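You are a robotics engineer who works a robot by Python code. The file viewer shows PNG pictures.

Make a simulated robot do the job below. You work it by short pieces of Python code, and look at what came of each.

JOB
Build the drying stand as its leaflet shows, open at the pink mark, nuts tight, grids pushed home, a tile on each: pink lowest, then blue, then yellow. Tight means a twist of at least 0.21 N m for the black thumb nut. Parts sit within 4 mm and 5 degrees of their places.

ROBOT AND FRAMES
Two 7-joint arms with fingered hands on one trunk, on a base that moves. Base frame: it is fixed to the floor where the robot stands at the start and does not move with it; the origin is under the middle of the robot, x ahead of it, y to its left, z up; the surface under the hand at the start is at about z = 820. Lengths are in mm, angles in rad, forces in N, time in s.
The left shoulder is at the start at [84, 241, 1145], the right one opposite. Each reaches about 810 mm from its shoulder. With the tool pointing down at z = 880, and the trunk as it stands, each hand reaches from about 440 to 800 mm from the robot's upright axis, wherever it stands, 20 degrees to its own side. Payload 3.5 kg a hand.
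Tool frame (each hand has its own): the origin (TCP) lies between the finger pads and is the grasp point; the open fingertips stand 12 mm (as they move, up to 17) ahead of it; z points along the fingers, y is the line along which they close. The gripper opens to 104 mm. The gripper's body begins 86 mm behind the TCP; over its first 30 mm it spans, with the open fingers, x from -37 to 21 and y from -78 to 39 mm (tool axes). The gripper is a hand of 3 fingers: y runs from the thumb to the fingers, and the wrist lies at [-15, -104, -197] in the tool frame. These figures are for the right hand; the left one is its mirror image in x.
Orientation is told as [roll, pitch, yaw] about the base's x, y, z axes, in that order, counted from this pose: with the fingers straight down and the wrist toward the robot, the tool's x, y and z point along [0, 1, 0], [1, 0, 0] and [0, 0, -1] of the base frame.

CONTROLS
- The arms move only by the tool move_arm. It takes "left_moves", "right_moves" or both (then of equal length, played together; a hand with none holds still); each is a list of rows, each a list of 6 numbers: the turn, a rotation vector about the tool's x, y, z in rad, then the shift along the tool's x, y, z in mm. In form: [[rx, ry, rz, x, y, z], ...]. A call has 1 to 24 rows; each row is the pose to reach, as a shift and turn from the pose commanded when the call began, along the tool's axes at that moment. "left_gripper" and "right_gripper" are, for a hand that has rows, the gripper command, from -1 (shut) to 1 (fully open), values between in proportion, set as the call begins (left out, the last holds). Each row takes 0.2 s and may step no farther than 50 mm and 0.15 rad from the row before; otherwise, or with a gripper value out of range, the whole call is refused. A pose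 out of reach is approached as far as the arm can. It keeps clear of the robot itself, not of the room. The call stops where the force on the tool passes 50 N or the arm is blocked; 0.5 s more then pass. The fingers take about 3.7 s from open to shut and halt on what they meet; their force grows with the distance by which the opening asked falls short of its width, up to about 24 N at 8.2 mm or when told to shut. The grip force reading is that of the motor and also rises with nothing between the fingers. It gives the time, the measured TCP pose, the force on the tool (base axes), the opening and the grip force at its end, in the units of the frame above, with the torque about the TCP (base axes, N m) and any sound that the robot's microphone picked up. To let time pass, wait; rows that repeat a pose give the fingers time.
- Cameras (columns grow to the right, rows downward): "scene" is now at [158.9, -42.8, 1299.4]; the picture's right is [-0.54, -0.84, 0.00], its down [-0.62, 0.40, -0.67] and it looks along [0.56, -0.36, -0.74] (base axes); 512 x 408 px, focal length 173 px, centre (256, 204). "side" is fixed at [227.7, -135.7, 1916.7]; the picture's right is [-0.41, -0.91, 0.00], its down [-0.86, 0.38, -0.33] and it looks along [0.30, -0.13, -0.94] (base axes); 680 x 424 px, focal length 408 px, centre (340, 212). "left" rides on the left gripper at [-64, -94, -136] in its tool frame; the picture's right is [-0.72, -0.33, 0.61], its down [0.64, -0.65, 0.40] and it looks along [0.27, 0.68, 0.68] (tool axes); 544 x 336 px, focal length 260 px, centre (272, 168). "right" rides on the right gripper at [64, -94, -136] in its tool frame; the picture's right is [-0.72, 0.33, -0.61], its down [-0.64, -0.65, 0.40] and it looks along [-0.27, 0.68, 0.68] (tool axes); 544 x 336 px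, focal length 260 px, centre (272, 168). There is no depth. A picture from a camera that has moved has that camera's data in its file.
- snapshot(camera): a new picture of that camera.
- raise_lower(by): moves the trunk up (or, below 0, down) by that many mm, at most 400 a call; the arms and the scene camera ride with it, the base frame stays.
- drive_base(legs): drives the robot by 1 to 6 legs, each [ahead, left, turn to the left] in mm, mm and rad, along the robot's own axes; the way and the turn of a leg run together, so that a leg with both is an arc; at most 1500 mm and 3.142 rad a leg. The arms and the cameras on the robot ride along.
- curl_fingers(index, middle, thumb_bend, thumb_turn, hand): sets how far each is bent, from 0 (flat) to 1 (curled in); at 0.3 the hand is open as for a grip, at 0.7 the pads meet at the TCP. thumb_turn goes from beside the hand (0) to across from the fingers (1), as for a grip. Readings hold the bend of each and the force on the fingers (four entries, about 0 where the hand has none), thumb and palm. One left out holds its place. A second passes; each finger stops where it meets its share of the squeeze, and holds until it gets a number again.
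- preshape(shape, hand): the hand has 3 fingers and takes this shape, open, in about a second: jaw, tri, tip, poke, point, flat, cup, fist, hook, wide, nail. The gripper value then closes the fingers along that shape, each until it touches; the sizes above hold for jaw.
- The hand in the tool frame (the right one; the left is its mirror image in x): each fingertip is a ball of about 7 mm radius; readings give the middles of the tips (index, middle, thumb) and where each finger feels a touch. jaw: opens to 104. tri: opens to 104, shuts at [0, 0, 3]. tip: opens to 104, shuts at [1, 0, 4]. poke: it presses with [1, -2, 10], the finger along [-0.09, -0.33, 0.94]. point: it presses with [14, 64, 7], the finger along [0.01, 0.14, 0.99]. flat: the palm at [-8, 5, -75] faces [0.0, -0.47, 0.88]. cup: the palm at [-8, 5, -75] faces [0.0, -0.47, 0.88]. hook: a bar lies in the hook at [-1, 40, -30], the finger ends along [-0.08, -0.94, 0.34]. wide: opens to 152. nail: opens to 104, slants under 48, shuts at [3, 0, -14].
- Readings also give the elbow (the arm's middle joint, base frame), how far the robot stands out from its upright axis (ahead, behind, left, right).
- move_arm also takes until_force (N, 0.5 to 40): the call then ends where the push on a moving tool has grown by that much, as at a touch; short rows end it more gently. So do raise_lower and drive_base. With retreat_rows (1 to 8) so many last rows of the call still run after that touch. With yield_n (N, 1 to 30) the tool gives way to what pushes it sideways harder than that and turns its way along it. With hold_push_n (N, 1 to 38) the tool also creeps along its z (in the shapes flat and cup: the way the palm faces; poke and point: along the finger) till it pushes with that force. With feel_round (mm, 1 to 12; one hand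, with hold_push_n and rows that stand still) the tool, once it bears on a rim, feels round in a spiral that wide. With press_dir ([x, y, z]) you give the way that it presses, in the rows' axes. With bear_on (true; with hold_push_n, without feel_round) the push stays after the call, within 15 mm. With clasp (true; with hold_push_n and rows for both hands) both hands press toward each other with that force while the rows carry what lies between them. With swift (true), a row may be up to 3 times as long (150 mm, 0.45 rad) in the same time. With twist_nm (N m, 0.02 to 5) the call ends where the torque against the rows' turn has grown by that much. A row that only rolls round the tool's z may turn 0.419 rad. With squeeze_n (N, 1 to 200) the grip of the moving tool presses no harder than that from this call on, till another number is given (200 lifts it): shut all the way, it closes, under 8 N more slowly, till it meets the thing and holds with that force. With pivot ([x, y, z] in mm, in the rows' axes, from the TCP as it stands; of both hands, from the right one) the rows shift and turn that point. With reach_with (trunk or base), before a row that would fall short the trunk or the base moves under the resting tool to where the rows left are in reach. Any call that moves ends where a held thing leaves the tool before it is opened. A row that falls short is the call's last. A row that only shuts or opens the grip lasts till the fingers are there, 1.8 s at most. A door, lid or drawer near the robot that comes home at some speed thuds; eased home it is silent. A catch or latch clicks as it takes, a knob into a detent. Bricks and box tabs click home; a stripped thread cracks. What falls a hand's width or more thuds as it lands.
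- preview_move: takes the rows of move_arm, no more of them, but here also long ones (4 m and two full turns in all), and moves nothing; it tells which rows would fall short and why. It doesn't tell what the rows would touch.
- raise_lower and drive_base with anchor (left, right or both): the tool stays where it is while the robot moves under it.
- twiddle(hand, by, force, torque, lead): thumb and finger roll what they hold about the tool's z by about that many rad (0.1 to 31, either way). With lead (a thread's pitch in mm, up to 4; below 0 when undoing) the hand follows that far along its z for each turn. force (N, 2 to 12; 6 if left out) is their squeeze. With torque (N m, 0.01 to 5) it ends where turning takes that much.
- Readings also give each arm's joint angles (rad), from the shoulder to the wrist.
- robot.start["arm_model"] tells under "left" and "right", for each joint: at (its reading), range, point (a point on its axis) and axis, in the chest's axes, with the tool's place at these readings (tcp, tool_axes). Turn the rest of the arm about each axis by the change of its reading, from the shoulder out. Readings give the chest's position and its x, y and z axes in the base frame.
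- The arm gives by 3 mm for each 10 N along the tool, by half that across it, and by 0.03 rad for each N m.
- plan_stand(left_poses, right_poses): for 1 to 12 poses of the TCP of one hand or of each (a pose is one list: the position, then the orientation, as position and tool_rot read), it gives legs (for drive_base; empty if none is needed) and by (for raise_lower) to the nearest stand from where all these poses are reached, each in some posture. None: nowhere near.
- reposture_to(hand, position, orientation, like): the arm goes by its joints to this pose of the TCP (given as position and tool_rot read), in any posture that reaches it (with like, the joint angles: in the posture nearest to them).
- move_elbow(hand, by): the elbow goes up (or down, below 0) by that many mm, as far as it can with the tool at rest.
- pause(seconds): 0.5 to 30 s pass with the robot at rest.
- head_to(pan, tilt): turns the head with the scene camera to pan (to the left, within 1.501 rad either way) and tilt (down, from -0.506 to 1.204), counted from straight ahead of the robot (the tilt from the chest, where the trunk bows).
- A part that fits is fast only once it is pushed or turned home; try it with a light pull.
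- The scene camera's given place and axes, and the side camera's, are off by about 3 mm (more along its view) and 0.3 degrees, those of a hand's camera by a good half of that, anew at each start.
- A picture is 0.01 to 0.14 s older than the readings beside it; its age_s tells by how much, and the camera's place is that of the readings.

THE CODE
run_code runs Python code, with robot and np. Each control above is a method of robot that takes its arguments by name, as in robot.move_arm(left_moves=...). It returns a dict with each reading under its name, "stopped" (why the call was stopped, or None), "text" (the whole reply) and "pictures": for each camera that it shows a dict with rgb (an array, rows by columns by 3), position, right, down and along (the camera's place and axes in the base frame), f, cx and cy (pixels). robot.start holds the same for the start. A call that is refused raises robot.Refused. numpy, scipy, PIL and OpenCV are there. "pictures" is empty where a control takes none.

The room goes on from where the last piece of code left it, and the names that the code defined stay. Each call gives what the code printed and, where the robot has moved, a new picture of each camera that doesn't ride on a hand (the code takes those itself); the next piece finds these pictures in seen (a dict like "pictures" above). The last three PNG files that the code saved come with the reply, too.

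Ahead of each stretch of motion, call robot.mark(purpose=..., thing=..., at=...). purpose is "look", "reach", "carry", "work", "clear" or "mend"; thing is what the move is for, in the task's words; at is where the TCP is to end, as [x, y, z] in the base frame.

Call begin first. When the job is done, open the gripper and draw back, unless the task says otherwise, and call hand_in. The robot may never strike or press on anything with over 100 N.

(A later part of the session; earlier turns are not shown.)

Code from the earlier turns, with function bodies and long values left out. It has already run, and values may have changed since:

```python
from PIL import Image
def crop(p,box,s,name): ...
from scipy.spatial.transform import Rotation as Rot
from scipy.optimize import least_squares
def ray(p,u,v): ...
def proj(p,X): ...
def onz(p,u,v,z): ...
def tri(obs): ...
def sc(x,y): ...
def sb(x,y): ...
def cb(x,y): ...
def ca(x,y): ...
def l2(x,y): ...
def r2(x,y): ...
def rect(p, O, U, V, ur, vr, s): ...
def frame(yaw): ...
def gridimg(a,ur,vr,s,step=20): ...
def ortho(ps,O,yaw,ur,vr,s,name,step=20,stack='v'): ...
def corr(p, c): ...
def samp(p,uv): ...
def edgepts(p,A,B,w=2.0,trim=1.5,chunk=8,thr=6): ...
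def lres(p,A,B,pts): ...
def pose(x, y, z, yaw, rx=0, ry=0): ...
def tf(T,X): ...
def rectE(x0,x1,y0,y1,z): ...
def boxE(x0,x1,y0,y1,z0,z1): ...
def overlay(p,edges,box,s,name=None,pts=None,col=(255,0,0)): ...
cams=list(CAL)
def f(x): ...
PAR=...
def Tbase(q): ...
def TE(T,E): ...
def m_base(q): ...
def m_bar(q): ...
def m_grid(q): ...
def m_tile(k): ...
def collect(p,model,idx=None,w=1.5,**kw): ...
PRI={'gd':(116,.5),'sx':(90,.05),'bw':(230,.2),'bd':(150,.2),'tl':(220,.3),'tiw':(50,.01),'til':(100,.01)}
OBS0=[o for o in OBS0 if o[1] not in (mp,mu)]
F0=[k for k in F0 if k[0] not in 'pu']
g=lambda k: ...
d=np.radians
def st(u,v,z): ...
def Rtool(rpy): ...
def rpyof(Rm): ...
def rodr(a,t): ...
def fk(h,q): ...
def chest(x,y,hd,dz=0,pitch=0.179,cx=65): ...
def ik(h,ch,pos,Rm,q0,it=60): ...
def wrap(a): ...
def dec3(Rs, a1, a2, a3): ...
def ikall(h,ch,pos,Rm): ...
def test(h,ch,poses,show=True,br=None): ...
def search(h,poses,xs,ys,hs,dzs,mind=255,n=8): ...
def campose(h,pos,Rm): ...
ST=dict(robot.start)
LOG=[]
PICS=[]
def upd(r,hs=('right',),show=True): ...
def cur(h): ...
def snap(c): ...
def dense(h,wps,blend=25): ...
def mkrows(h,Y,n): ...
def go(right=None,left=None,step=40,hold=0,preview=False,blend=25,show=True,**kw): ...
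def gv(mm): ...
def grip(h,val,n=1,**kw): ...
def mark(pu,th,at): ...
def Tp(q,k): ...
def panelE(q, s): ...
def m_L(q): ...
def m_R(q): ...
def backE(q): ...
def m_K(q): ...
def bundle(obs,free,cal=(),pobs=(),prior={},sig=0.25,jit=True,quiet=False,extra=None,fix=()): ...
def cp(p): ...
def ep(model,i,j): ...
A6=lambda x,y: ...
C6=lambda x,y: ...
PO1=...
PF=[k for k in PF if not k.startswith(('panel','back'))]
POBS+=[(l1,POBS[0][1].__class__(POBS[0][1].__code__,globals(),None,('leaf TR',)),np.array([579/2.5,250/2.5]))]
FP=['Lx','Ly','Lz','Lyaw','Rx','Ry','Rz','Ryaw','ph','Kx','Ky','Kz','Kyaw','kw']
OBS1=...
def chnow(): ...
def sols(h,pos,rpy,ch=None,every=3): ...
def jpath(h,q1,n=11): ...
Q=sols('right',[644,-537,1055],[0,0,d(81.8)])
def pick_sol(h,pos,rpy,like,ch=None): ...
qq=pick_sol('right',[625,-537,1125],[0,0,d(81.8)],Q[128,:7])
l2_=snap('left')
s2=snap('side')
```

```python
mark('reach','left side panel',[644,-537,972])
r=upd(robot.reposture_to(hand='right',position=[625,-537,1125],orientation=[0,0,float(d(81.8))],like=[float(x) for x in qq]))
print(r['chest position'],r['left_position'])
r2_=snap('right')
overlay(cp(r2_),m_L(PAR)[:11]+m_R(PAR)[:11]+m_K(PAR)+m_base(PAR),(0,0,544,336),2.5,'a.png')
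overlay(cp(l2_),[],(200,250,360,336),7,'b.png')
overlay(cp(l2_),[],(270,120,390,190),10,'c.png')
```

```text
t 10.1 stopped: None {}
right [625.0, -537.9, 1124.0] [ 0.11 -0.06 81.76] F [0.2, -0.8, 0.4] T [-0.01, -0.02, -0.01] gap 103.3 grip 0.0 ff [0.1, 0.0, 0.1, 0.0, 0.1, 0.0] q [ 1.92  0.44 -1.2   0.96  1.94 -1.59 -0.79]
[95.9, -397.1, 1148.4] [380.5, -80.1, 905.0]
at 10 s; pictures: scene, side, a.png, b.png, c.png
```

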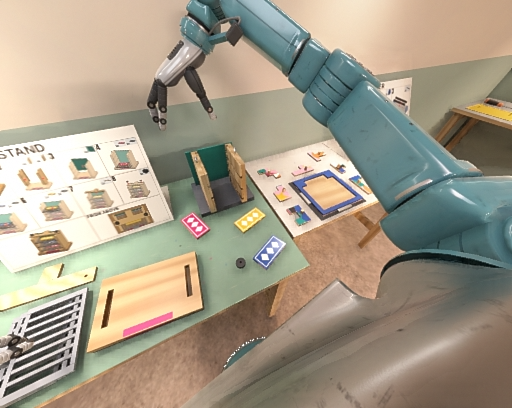

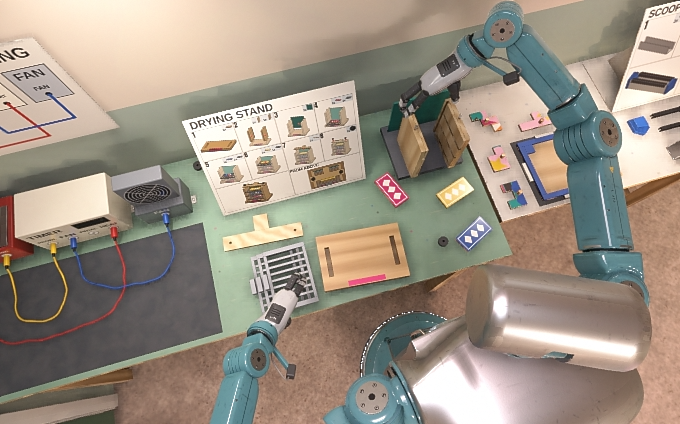

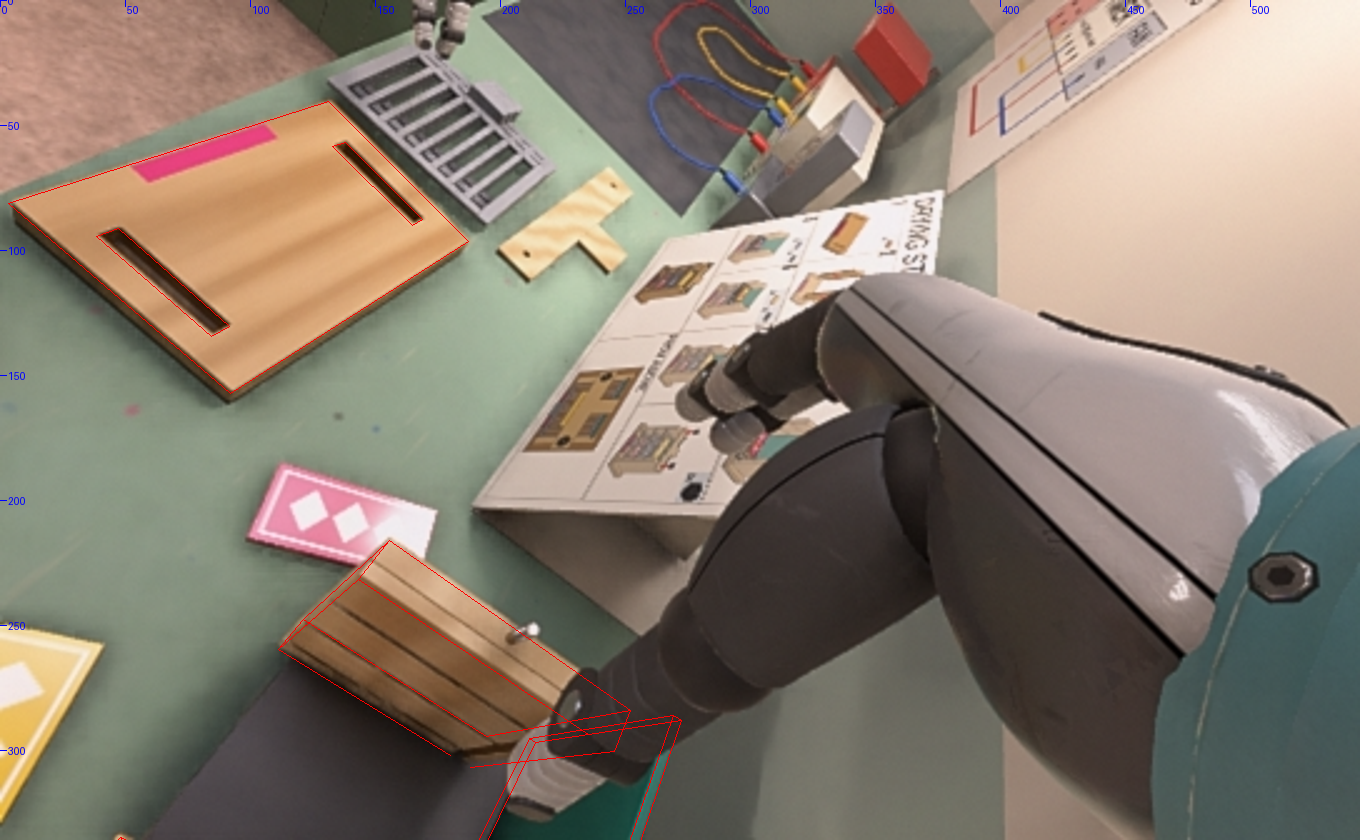

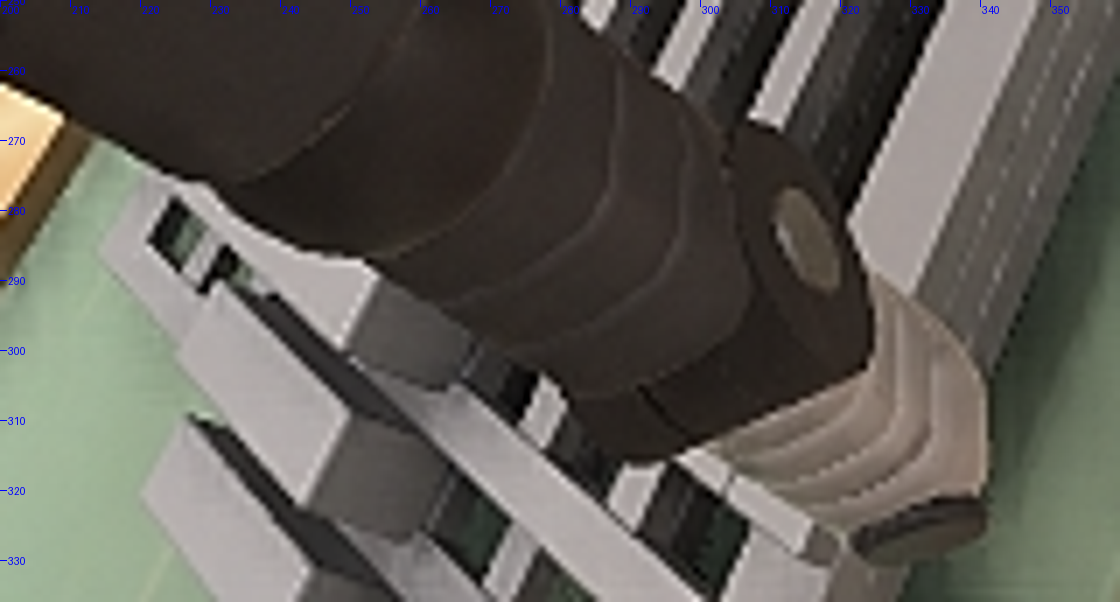

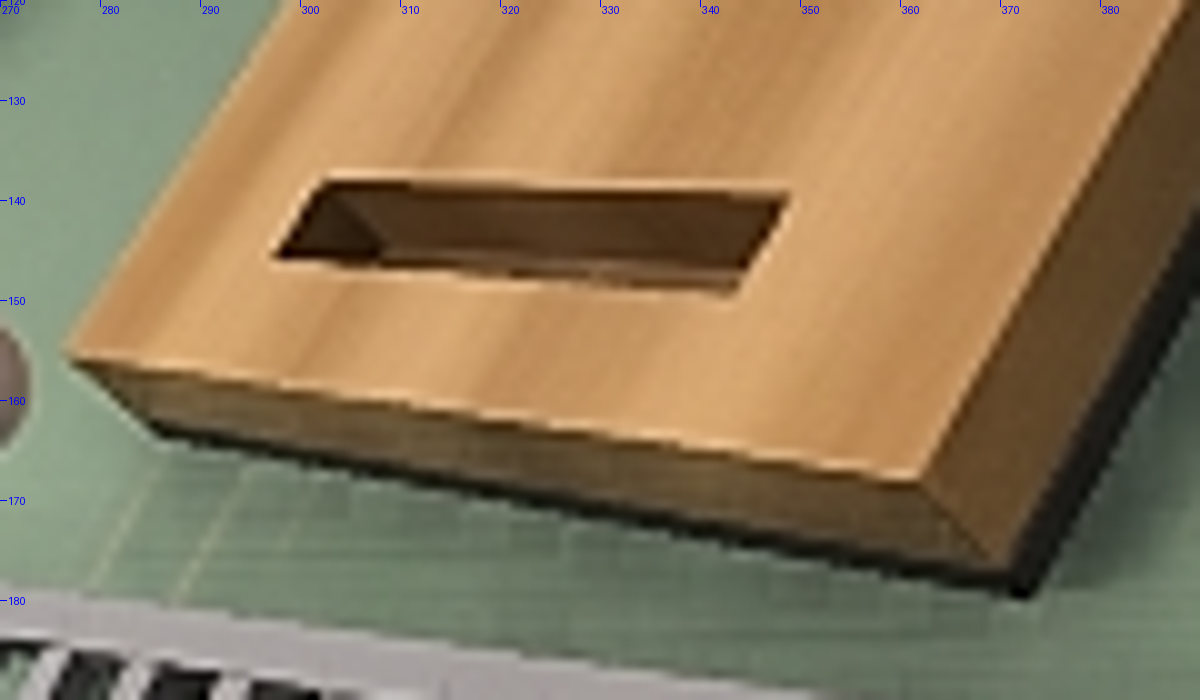

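```python
OBS2=[collect(l2_,m_base),collect(r2_,m_base),collect(r2_,m_L,[0,1,2,5,9]),collect(l2_,m_grid,[2]),collect(r2_,m_grid,[1,2,3]),collect(r2_,m_bar,[0,4]),collect(s2,m_base,[1,2,3]+list(range(4,12)))]
FA=F0+PF+FP+['pd','ps','kt','bg0','bg1','g1','g3','gh']
s=bundle(OBS0+OBS1+OBS2,FA,cal=cams,pobs=POBS+PO1,prior=PRI)
T=Tp(PAR,'L');G=tf(T,[3.4,1,-28]);rp=[0,0,d(PAR['Lyaw']+90)]
go(right=[(G+[0,0,60],rp),(G,rp)],right_gripper=gv(50),step=25)
r3=snap('right');print(ST['right_fingertips'])
overlay(cp(r3),m_L(PAR)[:11],(0,0,544,336),2.5,'a.png')
```

```text
bx=429.35±0.66  by=-291.88±0.63  bz=840.99±1.29  byaw=-13.59±0.08  bw=230.11±0.15  bd=149.85±0.14  sw=12.71±0.12  sl=80.78±0.22  sx=90.00±0.04  tx=594.15±0.74  ty=-66.60±0.69  tz=827.56±1.35  tyaw=-12.31±0.12  tl=220.03±0.25  tw=40.19±0.20  gx=458.63±0.72  gy=-93.71±0.69  gz=836.68±1.31  gyaw=-98.22±0.15  gw=165.85±0.29  gd=116.00±0.50  yx=491.92±1.07  yy=-618.11±1.02  yyaw=10.30±0.67  tiz=828.47±1.83  til=100.00±0.01  tiw=50.00±0.01  nut R0=377.00±1.29  nut R1=-514.02±1.39  nut R2=833.63±3.26  nut L0=876.51±3.17  nut L1=32.69±1.42  nut L2=830.56±3.96  leaf TR0=786.45±1.34  leaf TR1=-424.12±0.88  leaf TR2=1084.34±1.46  leaf TL0=847.66±2.05  leaf TL1=-8.06±1.09  leaf TL2=1085.11±1.89  Lx=643.06±0.72  Ly=-533.63±0.69  Lz=998.70±1.32  Lyaw=-8.14±0.12  Rx=625.96±0.82  Ry=-652.64±0.70  Rz=998.47±1.35  Ryaw=-8.29±0.11  ph=159.79±0.61  Kx=733.77±1.02  Ky=-607.22±0.78  Kz=982.15±1.44  Kyaw=-8.42±0.23  kw=165.94±0.42  pd=129.90±0.22  ps=6.84±0.10  kt=5.33±0.38  bg0=50.32±0.36  bg1=57.65±0.43  g1=45.38±0.34  g3=142.12±0.69  gh=7.40±0.33 | med 0.18 max 1.9
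scene [ 0.69  2.13  1.45 -0.11  0.35  0.3 ]
side [0.13 1.32 0.56 0.01 0.05 0.06]
left [-0.24  1.09  1.1   0.05  0.    0.04]
right [ 1.92 -0.04 -2.4   0.02 -0.12 -0.01]
t 12.1 stopped: None {"right joints allow a turn about the tool's z of": [3.142, -0.524]}
right [643.9, -536.0, 971.6] [ 0.23 -0.06 81.7 ] F [-0.3, 0.2, -0.6] T [-0.02, -0.03, 0.03] gap 49.4 grip 0.0 ff [0.1, 0.0, 0.0, 0.0, 0.0, 0.0] q [ 1.64  0.49 -1.25  1.06  1.86 -1.35 -0.9 ]
[[5.6, 31.5, 4.4], [-9.7, 32.7, 4.0], [-0.5, -33.1, 3.2]]
at 12 s; pictures: scene, side, a.png
```

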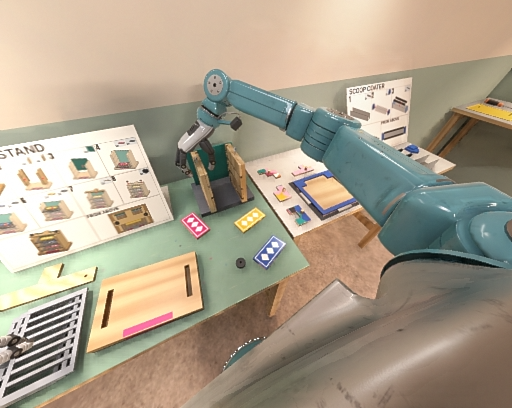

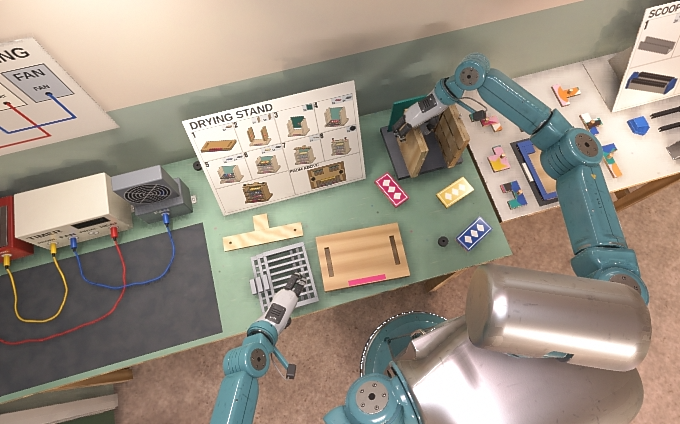

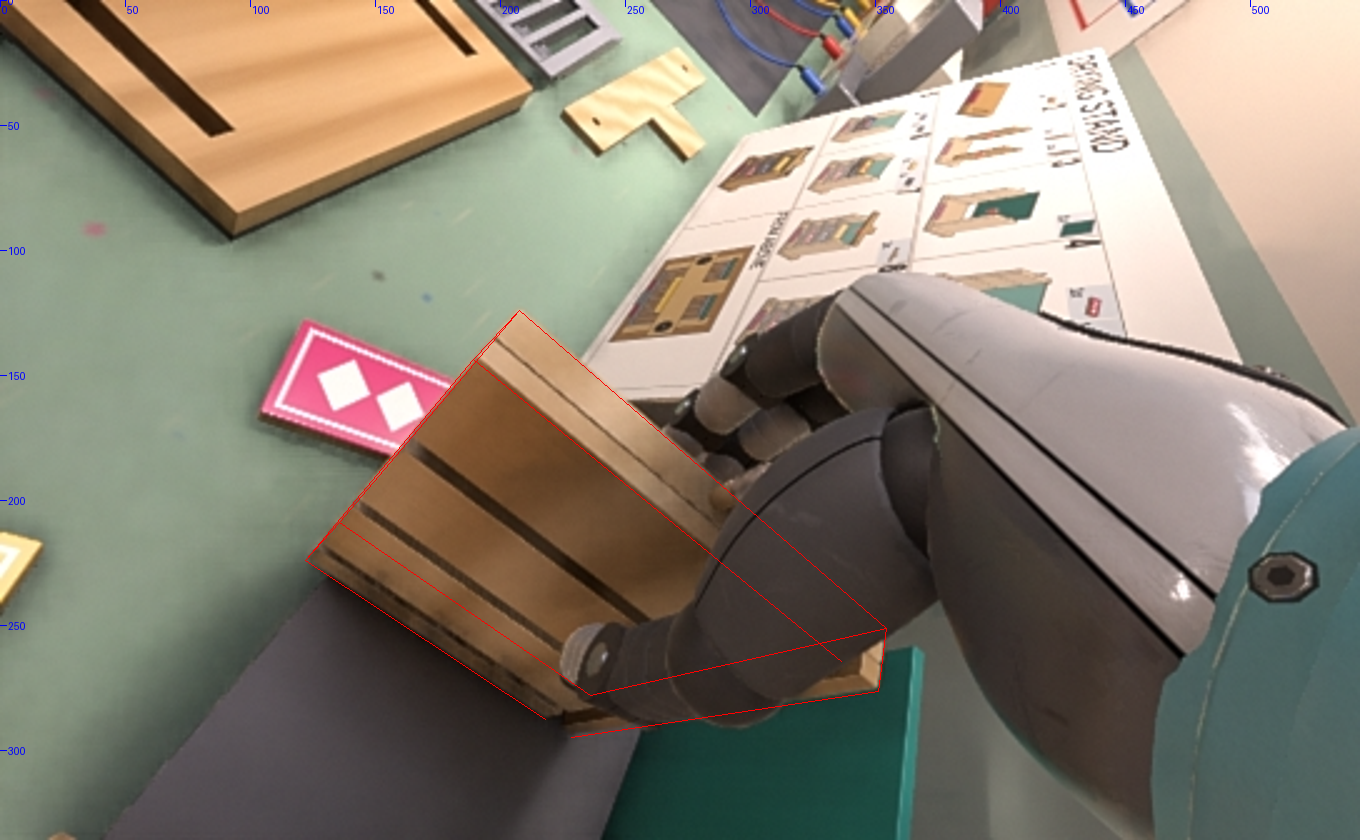

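```python
def rel(h,dp,dr=(0,0,0),n=None,hold=0,step=10,about=None,show=True,**kw):
    # relative move: dp mm, dr deg rotvec, both base axes; about: base point of turn
    p0,Rc=cur(h);dp=np.array(dp,float);dr=np.radians(dr);n=n or int(max(1,np.ceil(np.linalg.norm(dp)/step),np.ceil(np.linalg.norm(dr)/0.05)));rows=[]
    for s_ in np.arange(1,n+1)/n:
        t=dp*s_
        if about is not None: t=t+Rot.from_rotvec(dr*s_).apply(p0-about)-(p0-about)
        rows.append([float(x) for x in np.r_[Rc.T@dr*s_,Rc.T@t]])
    return upd(robot.move_arm(**{h+'_moves':rows+[rows[-1]]*hold},**kw),(h,),show)
grip('right',-1)
print(ST['right_fingertips'])
r4=snap('right')
mark('carry','left side panel',tf(Tbase(PAR),[-86.6,1,132]))
rel('right',[0,0,30],step=6,until_force=12)
r5=snap('right');l5=snap('left')
overlay(cp(r5),[],(100,100,380,320),4,'a.png');overlay(cp(l5),[],(220,0,380,90),7,'b.png')
```

```text
t 14.6 stopped: None {'left_mean force': [0.06, 0.02, 0.04], 'right_mean force': [0.0, 0.19, 0.07], 'right_touch': [[6.8, 7.8, 3.9], [-9.3, 8.2, 4.0], [1.0, -10.9, 3.5]], "right joints allow a turn about the tool's z of": [3.142, -0.524]}
right [644.3, -535.8, 971.6] [ 0.17 -0.06 81.53] F [0.3, -0.3, -0.1] T [-0.01, 0.02, -0.03] gap 13.5 grip 24.3 ff [14.0, 8.3, 0.0, 0.0, 21.9, 0.0] q [ 1.64  0.49 -1.25  1.06  1.86 -1.35 -0.9 ]
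[[8.6, 10.8, 4.8], [-10.6, 13.3, 4.3], [1.8, -15.2, 3.2]]
t 16.5 stopped: None {'right_touch': [[4.0, 8.6, 4.2], [-9.7, 7.7, 4.7], [-0.1, -10.7, 3.0]], "right joints allow a turn about the tool's z of": [3.142, -0.349]}
right [644.5, -536.7, 1000.8] [-0.23  0.17 81.7 ] F [0.0, -0.1, -1.8] T [0.02, 0.02, -0.01] gap 13.1 grip 24.0 ff [13.7, 7.6, 0.1, 0.1, 21.3, 0.0] q [ 1.69  0.48 -1.23  1.04  1.86 -1.4  -0.88]
at 17 s; pictures: scene, side, a.png, b.png
```

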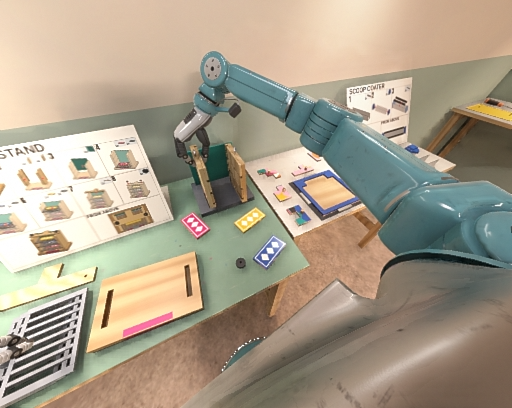

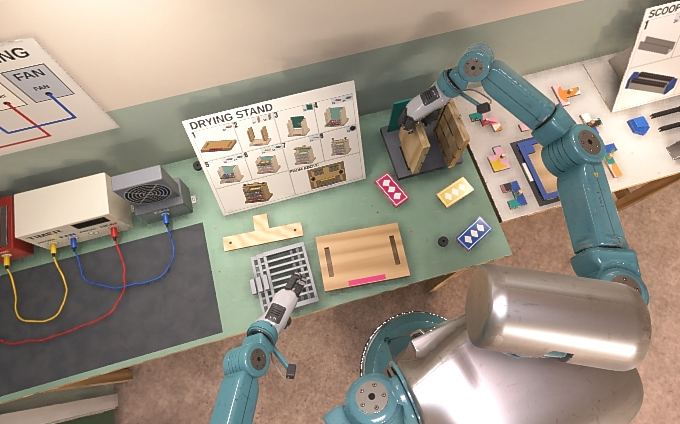

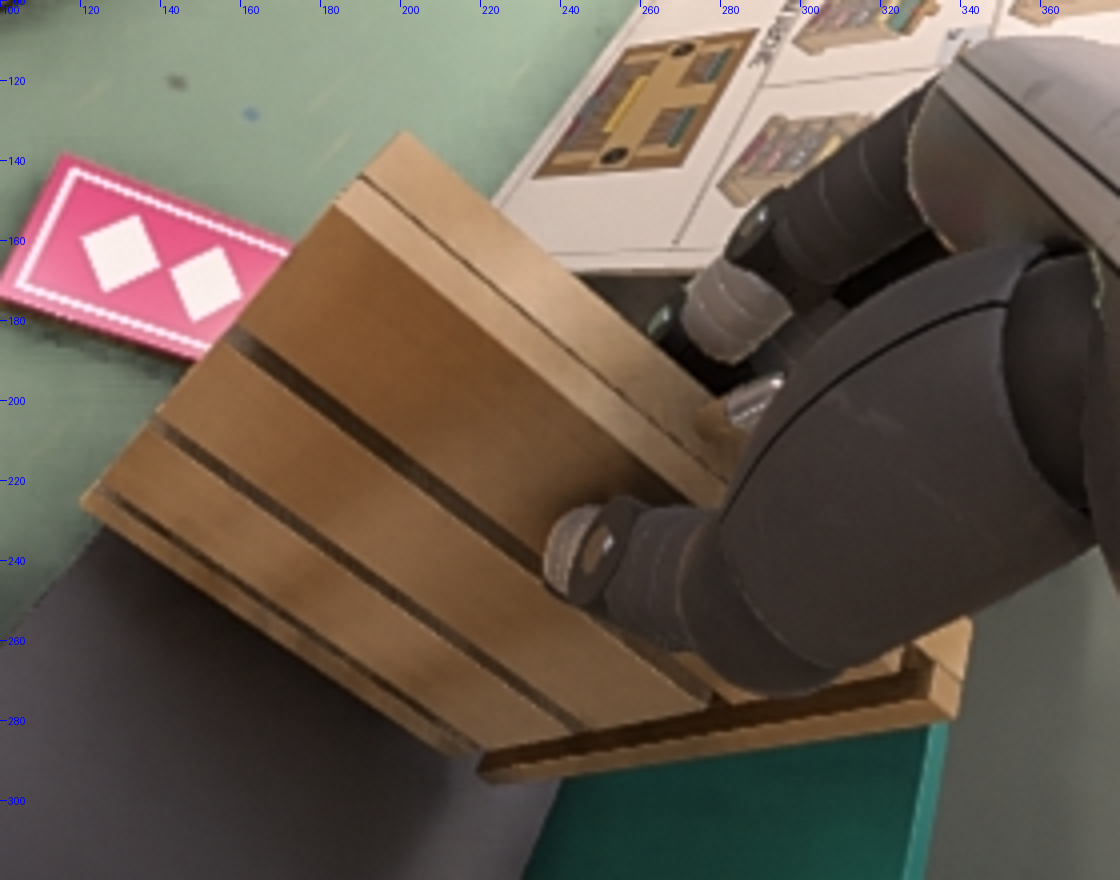

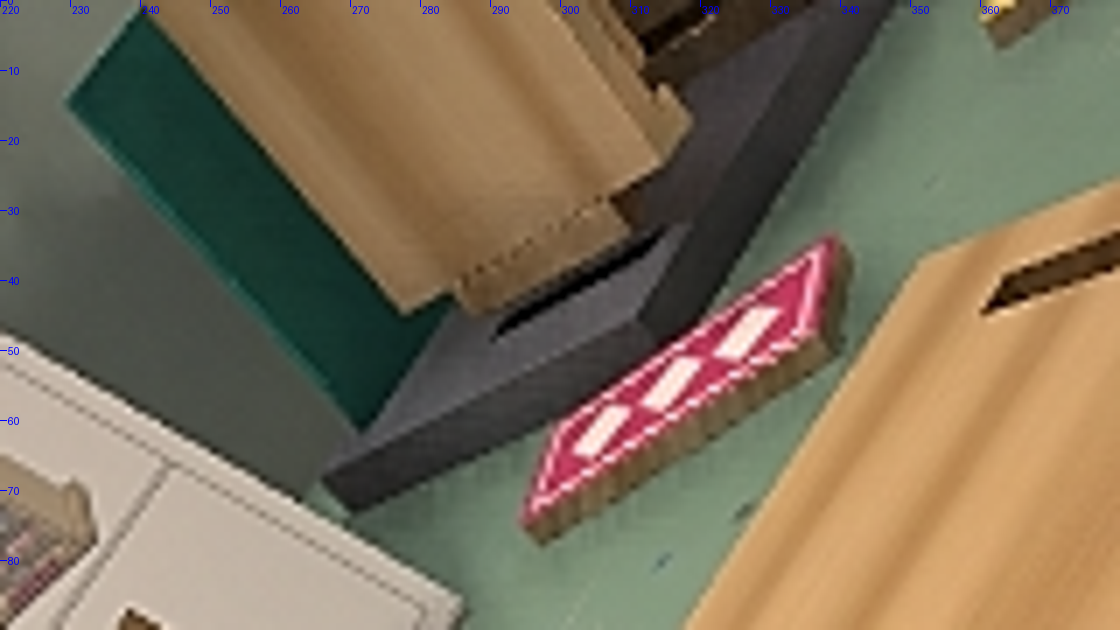

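```python
PAR.update(tn=15,tnl=80)
def setT(k,T):
    yaw=np.degrees(np.arctan2(T[1,1],T[0,1]))
    def f(x): return Rot.from_matrix(pose(0,0,0,*x)[:3,:3].T@T[:3,:3]).as_rotvec()
    x=least_squares(f,[yaw,0,0]).x
    PAR.update({k+'x':T[0,3],k+'y':T[1,3],k+'z':T[2,3],k+'yaw':x[0],k+'rx':x[1],k+'ry':x[2]})
def six(k): return [k+a for a in('x','y','z','yaw','rx','ry')]
def TT(h): T=np.eye(4);T[:3,3],T[:3,:3]=cur(h);return T
def tenE(q,s):
    o=-s*6;h=-q['ph'];t=h-q['tn'];l=q['tnl']/2
    return [((o,-l,t),(o,l,t)),((o,-l,h),(o,-l,t)),((o,l,h),(o,l,t)),((o,-l,t),(-o,-l,t)),((-o,-l,h),(-o,-l,t)),((-o,-l,t),(-o,l,t)),((-o,l,h),(-o,l,t))] #19..25
def mk_panel(k,s): return lambda q: TE(Tp(q,k),panelE(q,s)+tenE(q,s))
inv=np.linalg.inv
OBS3=[collect(r3,m_L,[0,1,2,5,7,9,13,14,15,16],w=2),collect(r3,m_base),collect(r3,m_bar,[0,4]),collect(r3,m_K,[2])]
setT('H',TT('right')@inv(r3['rightT'])@Tp(PAR,'L'));mH=mk_panel('H',1)
A4=lambda x,y:np.array([100+x/4,100+y/4])
po=[(r5,ep(mH,0,0),A4(403,130)),(r5,ep(mH,1,0),A4(333,205)),(r5,ep(mH,5,1),A4(80,502)),(r5,ep(mH,7,1),A4(495,784)),(r5,ep(mH,3,1),A4(958,718)),(r5,ep(mH,3,0),A4(974,622))]
bundle([],six('H'),pobs=po,jit=False)
for it in range(2): bundle([collect(r5,mH,[0,1,2,3,5,7,9,13,14,15,16])],six('H'),jit=False)
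print(inv(TT('right'))@Tp(PAR,'H'))
overlay(cp(r5),mH(PAR),(100,100,380,320),4,'a.png');overlay(cp(l5),mH(PAR),(220,0,380,90),7,'b.png')
def trans(x,y,z): T=np.eye(4);T[:3,3]=x,y,z;return T
Tg=Tbase(PAR)@trans(-90,0,160+15+10)@inv(Tp(PAR,'H'))@TT('right');print(Tg[:3,3],np.degrees(rpyof(Tg[:3,:3])))
RW=[([620,-533,1020],None),([540,-470,1022],Tg[:3,:3]),(Tg[:3,3]+[0,-10,18],None),(Tg[:3,3],None)]
go(right=RW,preview=True)
```

```text
Hx=642.86±0.18  Hy=-533.78±0.23  Hz=1018.30±0.30  Hyaw=-8.64±0.15  Hrx=0.20±0.12  Hry=-0.02±0.12 | med 0.5 max 1.1
Hx=642.90±0.09  Hy=-533.73±0.13  Hz=1018.04±0.16  Hyaw=-8.89±0.08  Hrx=0.26±0.11  Hry=-0.34±0.06 | med 0.3 max 2.2
Hx=642.90±0.09  Hy=-533.74±0.13  Hz=1018.05±0.16  Hyaw=-8.89±0.08  Hrx=0.25±0.11  Hry=-0.33±0.06 | med 0.3 max 2.2
[[  0.01  -1.     0.     1.94]
 [ -1.    -0.01   0.     2.65]
 [ -0.    -0.    -1.   -17.27]
 [  0.     0.     0.     1.  ]]
[ 451.8  -207.37 1008.71] [ 0.02 -0.17 77.  ]
13 every row is in reach
right fingertips at the last pose, as now bent (base frame): [[448.0, -195.0, 1007.0], [462.0, -198.0, 1007.0], [446.0, -223.0, 1008.0]]
at 17 s; pictures: scene, side, a.png, b.png
```

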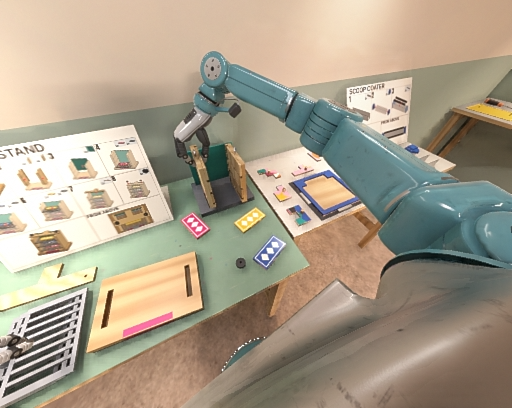

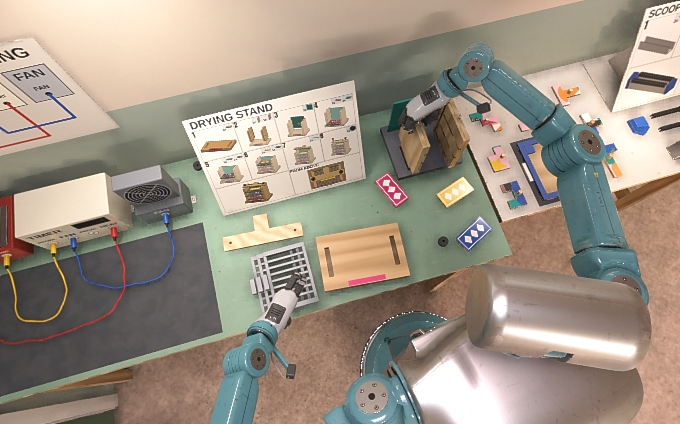

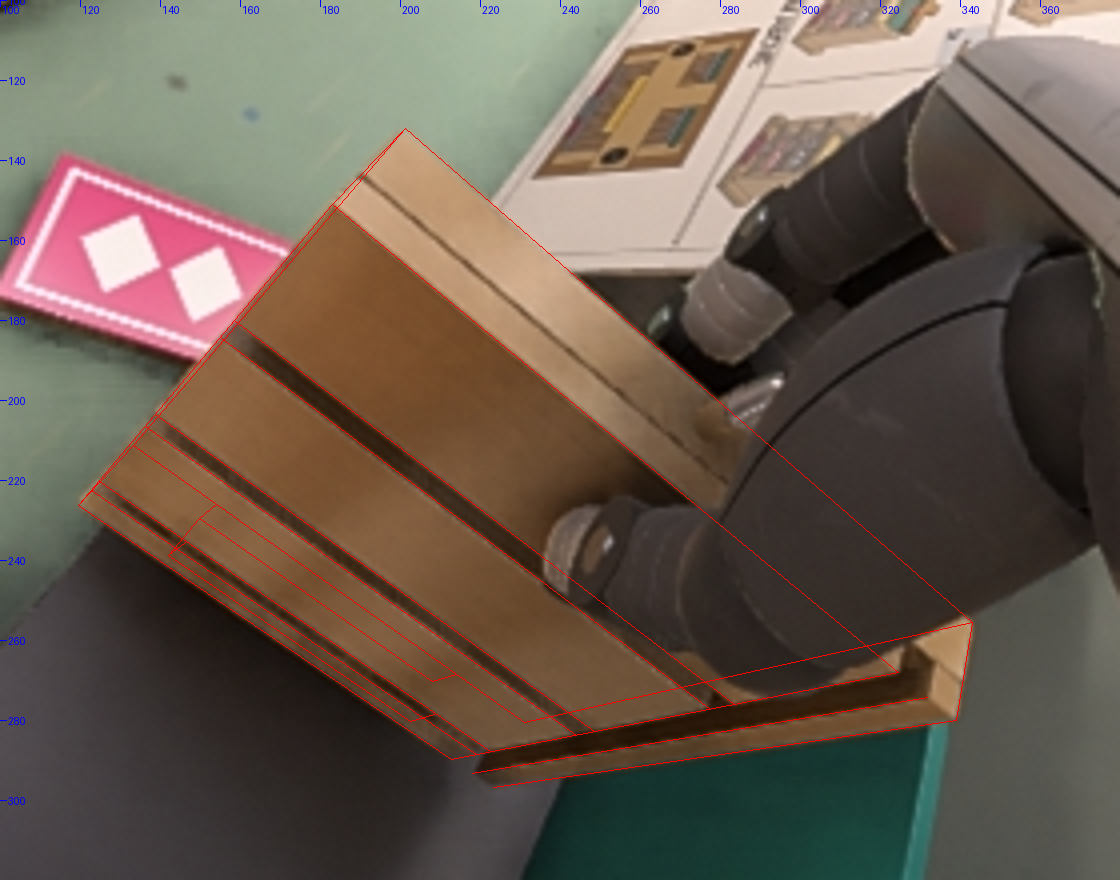

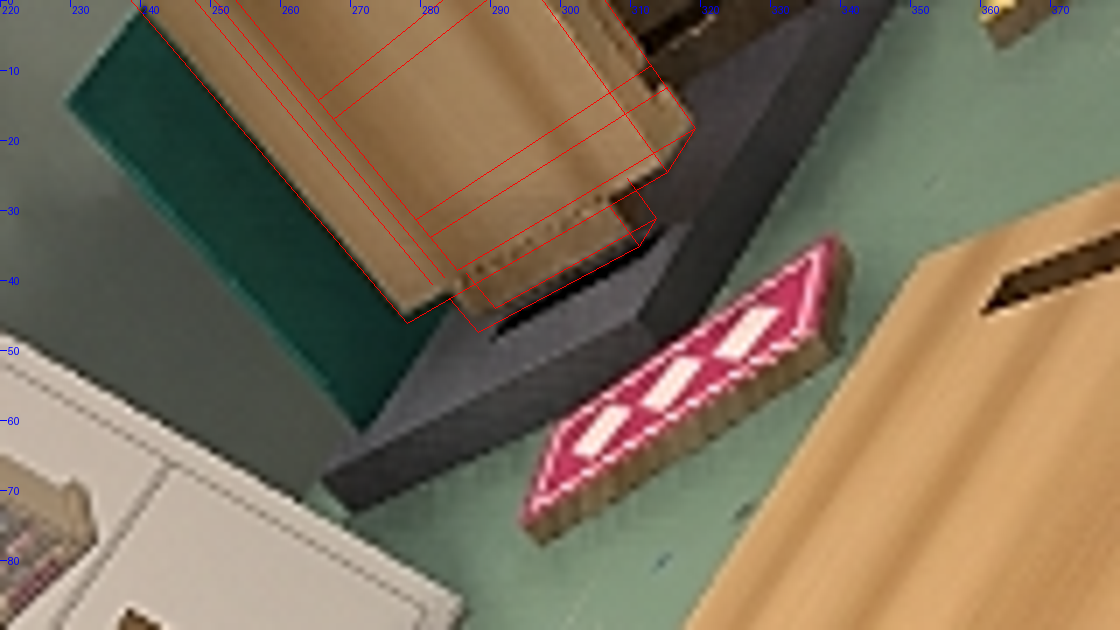

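```python
r6=snap('right')
ims=[np.array(overlay(cp(p),[],(110,110,350,300),2.5)) for p in (r3,r4,r5,r6)]
Image.fromarray(np.vstack([np.hstack(ims[:2]),np.hstack(ims[2:])])).save('a.png')
bundle([collect(r6,mH,[0,1,2,3,5,7,9,13,14,15,16])],six('H'),jit=False)
print(LOG[-1]['text'])
```

```text
Hx=642.90±0.09  Hy=-533.74±0.13  Hz=1018.05±0.16  Hyaw=-8.89±0.08  Hrx=0.25±0.11  Hry=-0.34±0.06 | med 0.29 max 2.2
time: 16.5
left_position: [380.7, -80.2, 905.0]
left_tool_rot: [0.003, -0.251, -0.786]
left_contact_force: [-0.1, -0.2, -0.9]
left_torque: [0.0, 0.04, 0.01]
left_finger_gap: 103.7
left_grasp_force: 0.0
left_shape: jaw
left_bend: [0.3, 0.3, 0.3, 0.97]
left_finger forces: [0.0, 0.0, 0.0, 0.1, 0.0, 0.0]
left_fingertips: [[-5.2, 57.9, 3.1], [10.7, 58.9, 4.0], [1.0, -59.0, 2.2]]
left_joint angles: [1.166, 1.93, -1.44, 2.389, 2.079, -0.332, -0.831]
left_elbow: [53.4, 136.9, 1189.9]
right_position: [644.5, -536.7, 1000.8]
right_tool_rot: [-0.004, 0.003, 1.426]
right_contact_force: [0.0, -0.1, -1.8]
right_torque: [0.02, 0.02, -0.01]
right_finger_gap: 13.1
right_grasp_force: 24.0
right_shape: jaw
right_bend: [0.67, 0.66, 0.63, 1.0]
right_finger forces: [13.7, 7.6, 0.1, 0.1, 21.3, 0.0]
right_fingertips: [[5.1, 12.0, 4.6], [-10.2, 12.6, 4.1], [0.2, -16.6, 3.3]]
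right_touch: [[4.0, 8.6, 4.2], [-9.7, 7.7, 4.7], [-0.1, -10.7, 3.0]]
right_joint angles: [1.691, 0.48, -1.227, 1.044, 1.855, -1.4, -0.881]
right_elbow: [394.5, -752.9, 1137.4]
right joints allow a turn about the tool's z of: [3.142, -0.349]
trunk travel left (down, up): [-242.0, 512.0]
robot x, y, heading: [31.3, -397.0, -0.003]
stands out: [667.0, 240.0, 596.0, 429.0]
chest position: [96.2, -397.5, 1147.3]
chest axes: [[0.9839, -0.003, -0.1788], [0.003, 1.0, 0.0], [0.1788, -0.0006, 0.9839]]
head pan, tilt: [-0.574, 0.84]
at 17 s; pictures: a.png
```

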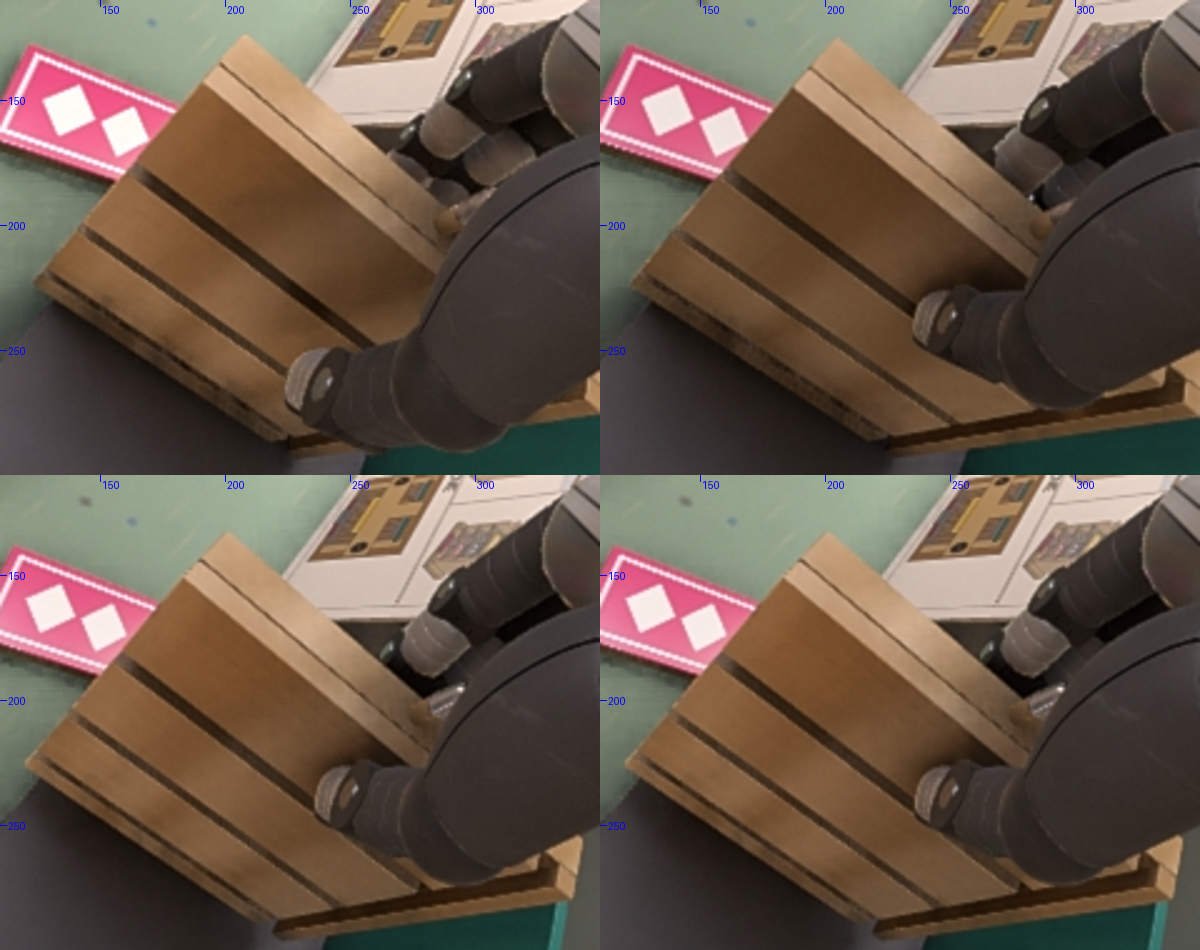

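```python
INH=inv(TT('right'))@Tp(PAR,'H')
rel('right',[0,0,18],step=6)
r6=snap('right');setT('H',TT('right')@INH)
for it in range(2): bundle([collect(r6,mH,[0,1,2,3,5,7,9,13,14,15,16],w=2.5-it)],six('H'),jit=False)
print(inv(TT('right'))@Tp(PAR,'H'))
overlay(cp(r6),mH(PAR)[:11],(100,100,380,320),3,'a.png')
```

```text
t 17.5 stopped: None {'right_touch': [[4.5, 9.1, 4.5], [-10.2, 7.6, 4.2], [0.4, -10.9, 3.1]], "right joints allow a turn about the tool's z of": [3.142, -0.349]}
right [644.0, -535.8, 1019.9] [-0.23  0.17 81.7 ] F [-0.8, -0.1, -2.4] T [0.01, -0.01, 0.02] gap 13.1 grip 24.4 ff [13.7, 7.5, 0.0, 0.0, 21.3, 0.0] q [ 1.72  0.47 -1.22  1.03  1.86 -1.43 -0.87]
Hx=643.13±0.10  Hy=-533.01±0.13  Hz=1036.62±0.16  Hyaw=-8.96±0.08  Hrx=0.38±0.11  Hry=-0.27±0.06 | med 0.3 max 2.4
Hx=643.41±0.09  Hy=-533.03±0.12  Hz=1036.53±0.16  Hyaw=-8.92±0.08  Hrx=0.20±0.10  Hry=-0.27±0.06 | med 0.28 max 2.3
[[  0.01  -1.    -0.     0.92]
 [ -1.    -0.01   0.     2.6 ]
 [ -0.     0.    -1.   -16.64]
 [  0.     0.     0.     1.  ]]
at 17 s; pictures: scene, side, a.png
```

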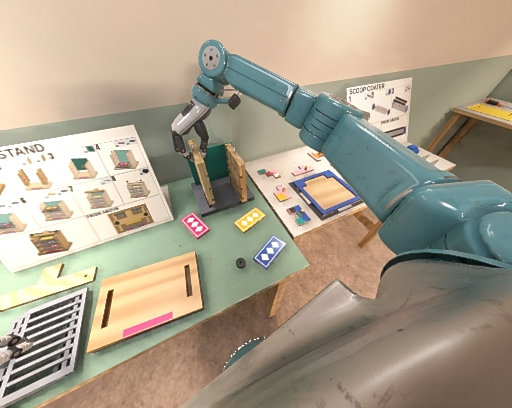

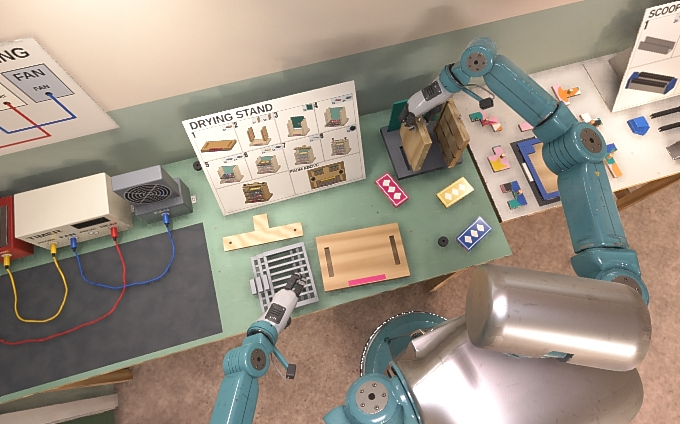

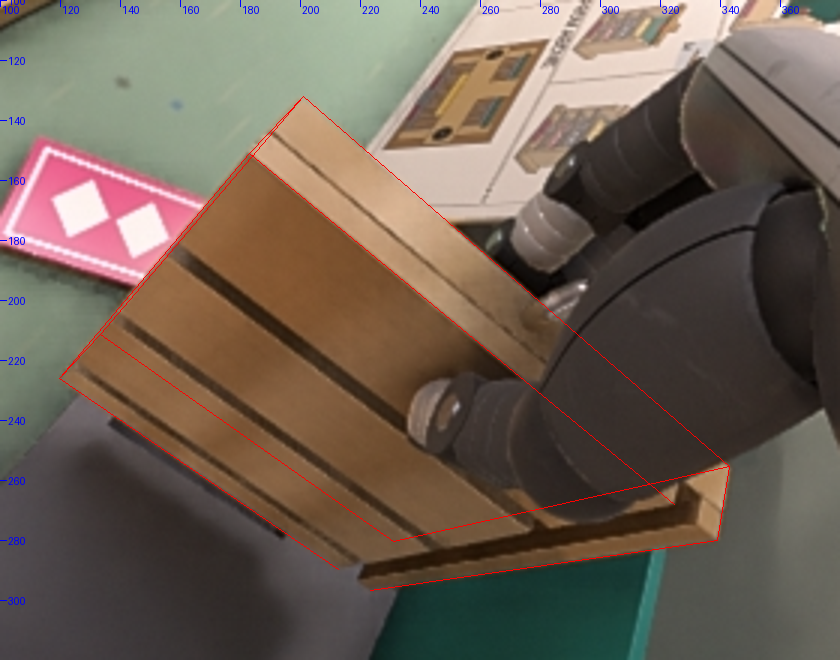

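```python
r=robot.snapshot(camera='right');print([k for k in r.keys()][:8],r.get('right_position'),ST['right_position'])
def camT(p):
    T=np.eye(4);M=np.stack([p['right'],p['down'],p['along']],1);u,_,vt=np.linalg.svd(M);T[:3,:3]=u@vt;T[:3,3]=p['position'];return T
for p in PICS:
    if p['cam'] in('left','right'): print(p['cam'],(inv(p[p['cam']+'T'])@camT(p))[:3,3])
Tg=Tbase(PAR)@trans(-90,0,160+13+8)@inv(INH)
go(right=[([540,-480,1020],Tg[:3,:3]),(Tg[:3,3]+[0,-15,14],None),(Tg[:3,3],None)],step=35)
r7=snap('right');l7=snap('left');s7=snap('side');c7=snap('scene')
setT('H',TT('right')@INH)
overlay(cp(r7),mH(PAR)[:11]+m_base(PAR),(60,100,380,336),4,'a.png');overlay(cp(l7),mH(PAR)+m_base(PAR),(200,0,400,190),6,'b.png')
```

```text
['stopped', 'text', 'taken', 'pictures'] None [644.0, -535.8, 1019.9]
left [ -64.68  -93.31 -134.6 ]
right [  62.93  -94.93 -137.42]
left [ -62.17  -93.38 -136.13]
right [  63.85  -94.65 -138.47]
right [  64.25  -95.25 -135.84]
right [  64.01  -95.57 -135.8 ]
right [  64.63  -94.7  -135.68]
left [ -62.39  -93.22 -136.1 ]
right [  64.63  -94.7  -135.68]
right [  63.55  -94.54 -134.97]
t 20.7 stopped: None {'right_touch': [[5.3, 8.1, 4.3], [-11.4, 6.5, 3.2], [1.3, -11.3, 2.8]], "right joints allow a turn about the tool's z of": [1.396, -1.047]}
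right [450.6, -208.9, 1006.3] [ 0.   -0.11 77.01] F [0.0, -0.1, -1.9] T [0.04, 0.0, -0.01] gap 12.5 grip 24.0 ff [14.1, 7.8, 0.0, 0.1, 21.7, 0.0] q [ 1.85 -0.06 -1.49  1.5   1.51 -1.02  0.26]
at 21 s; pictures: scene, side, a.png, b.png
```

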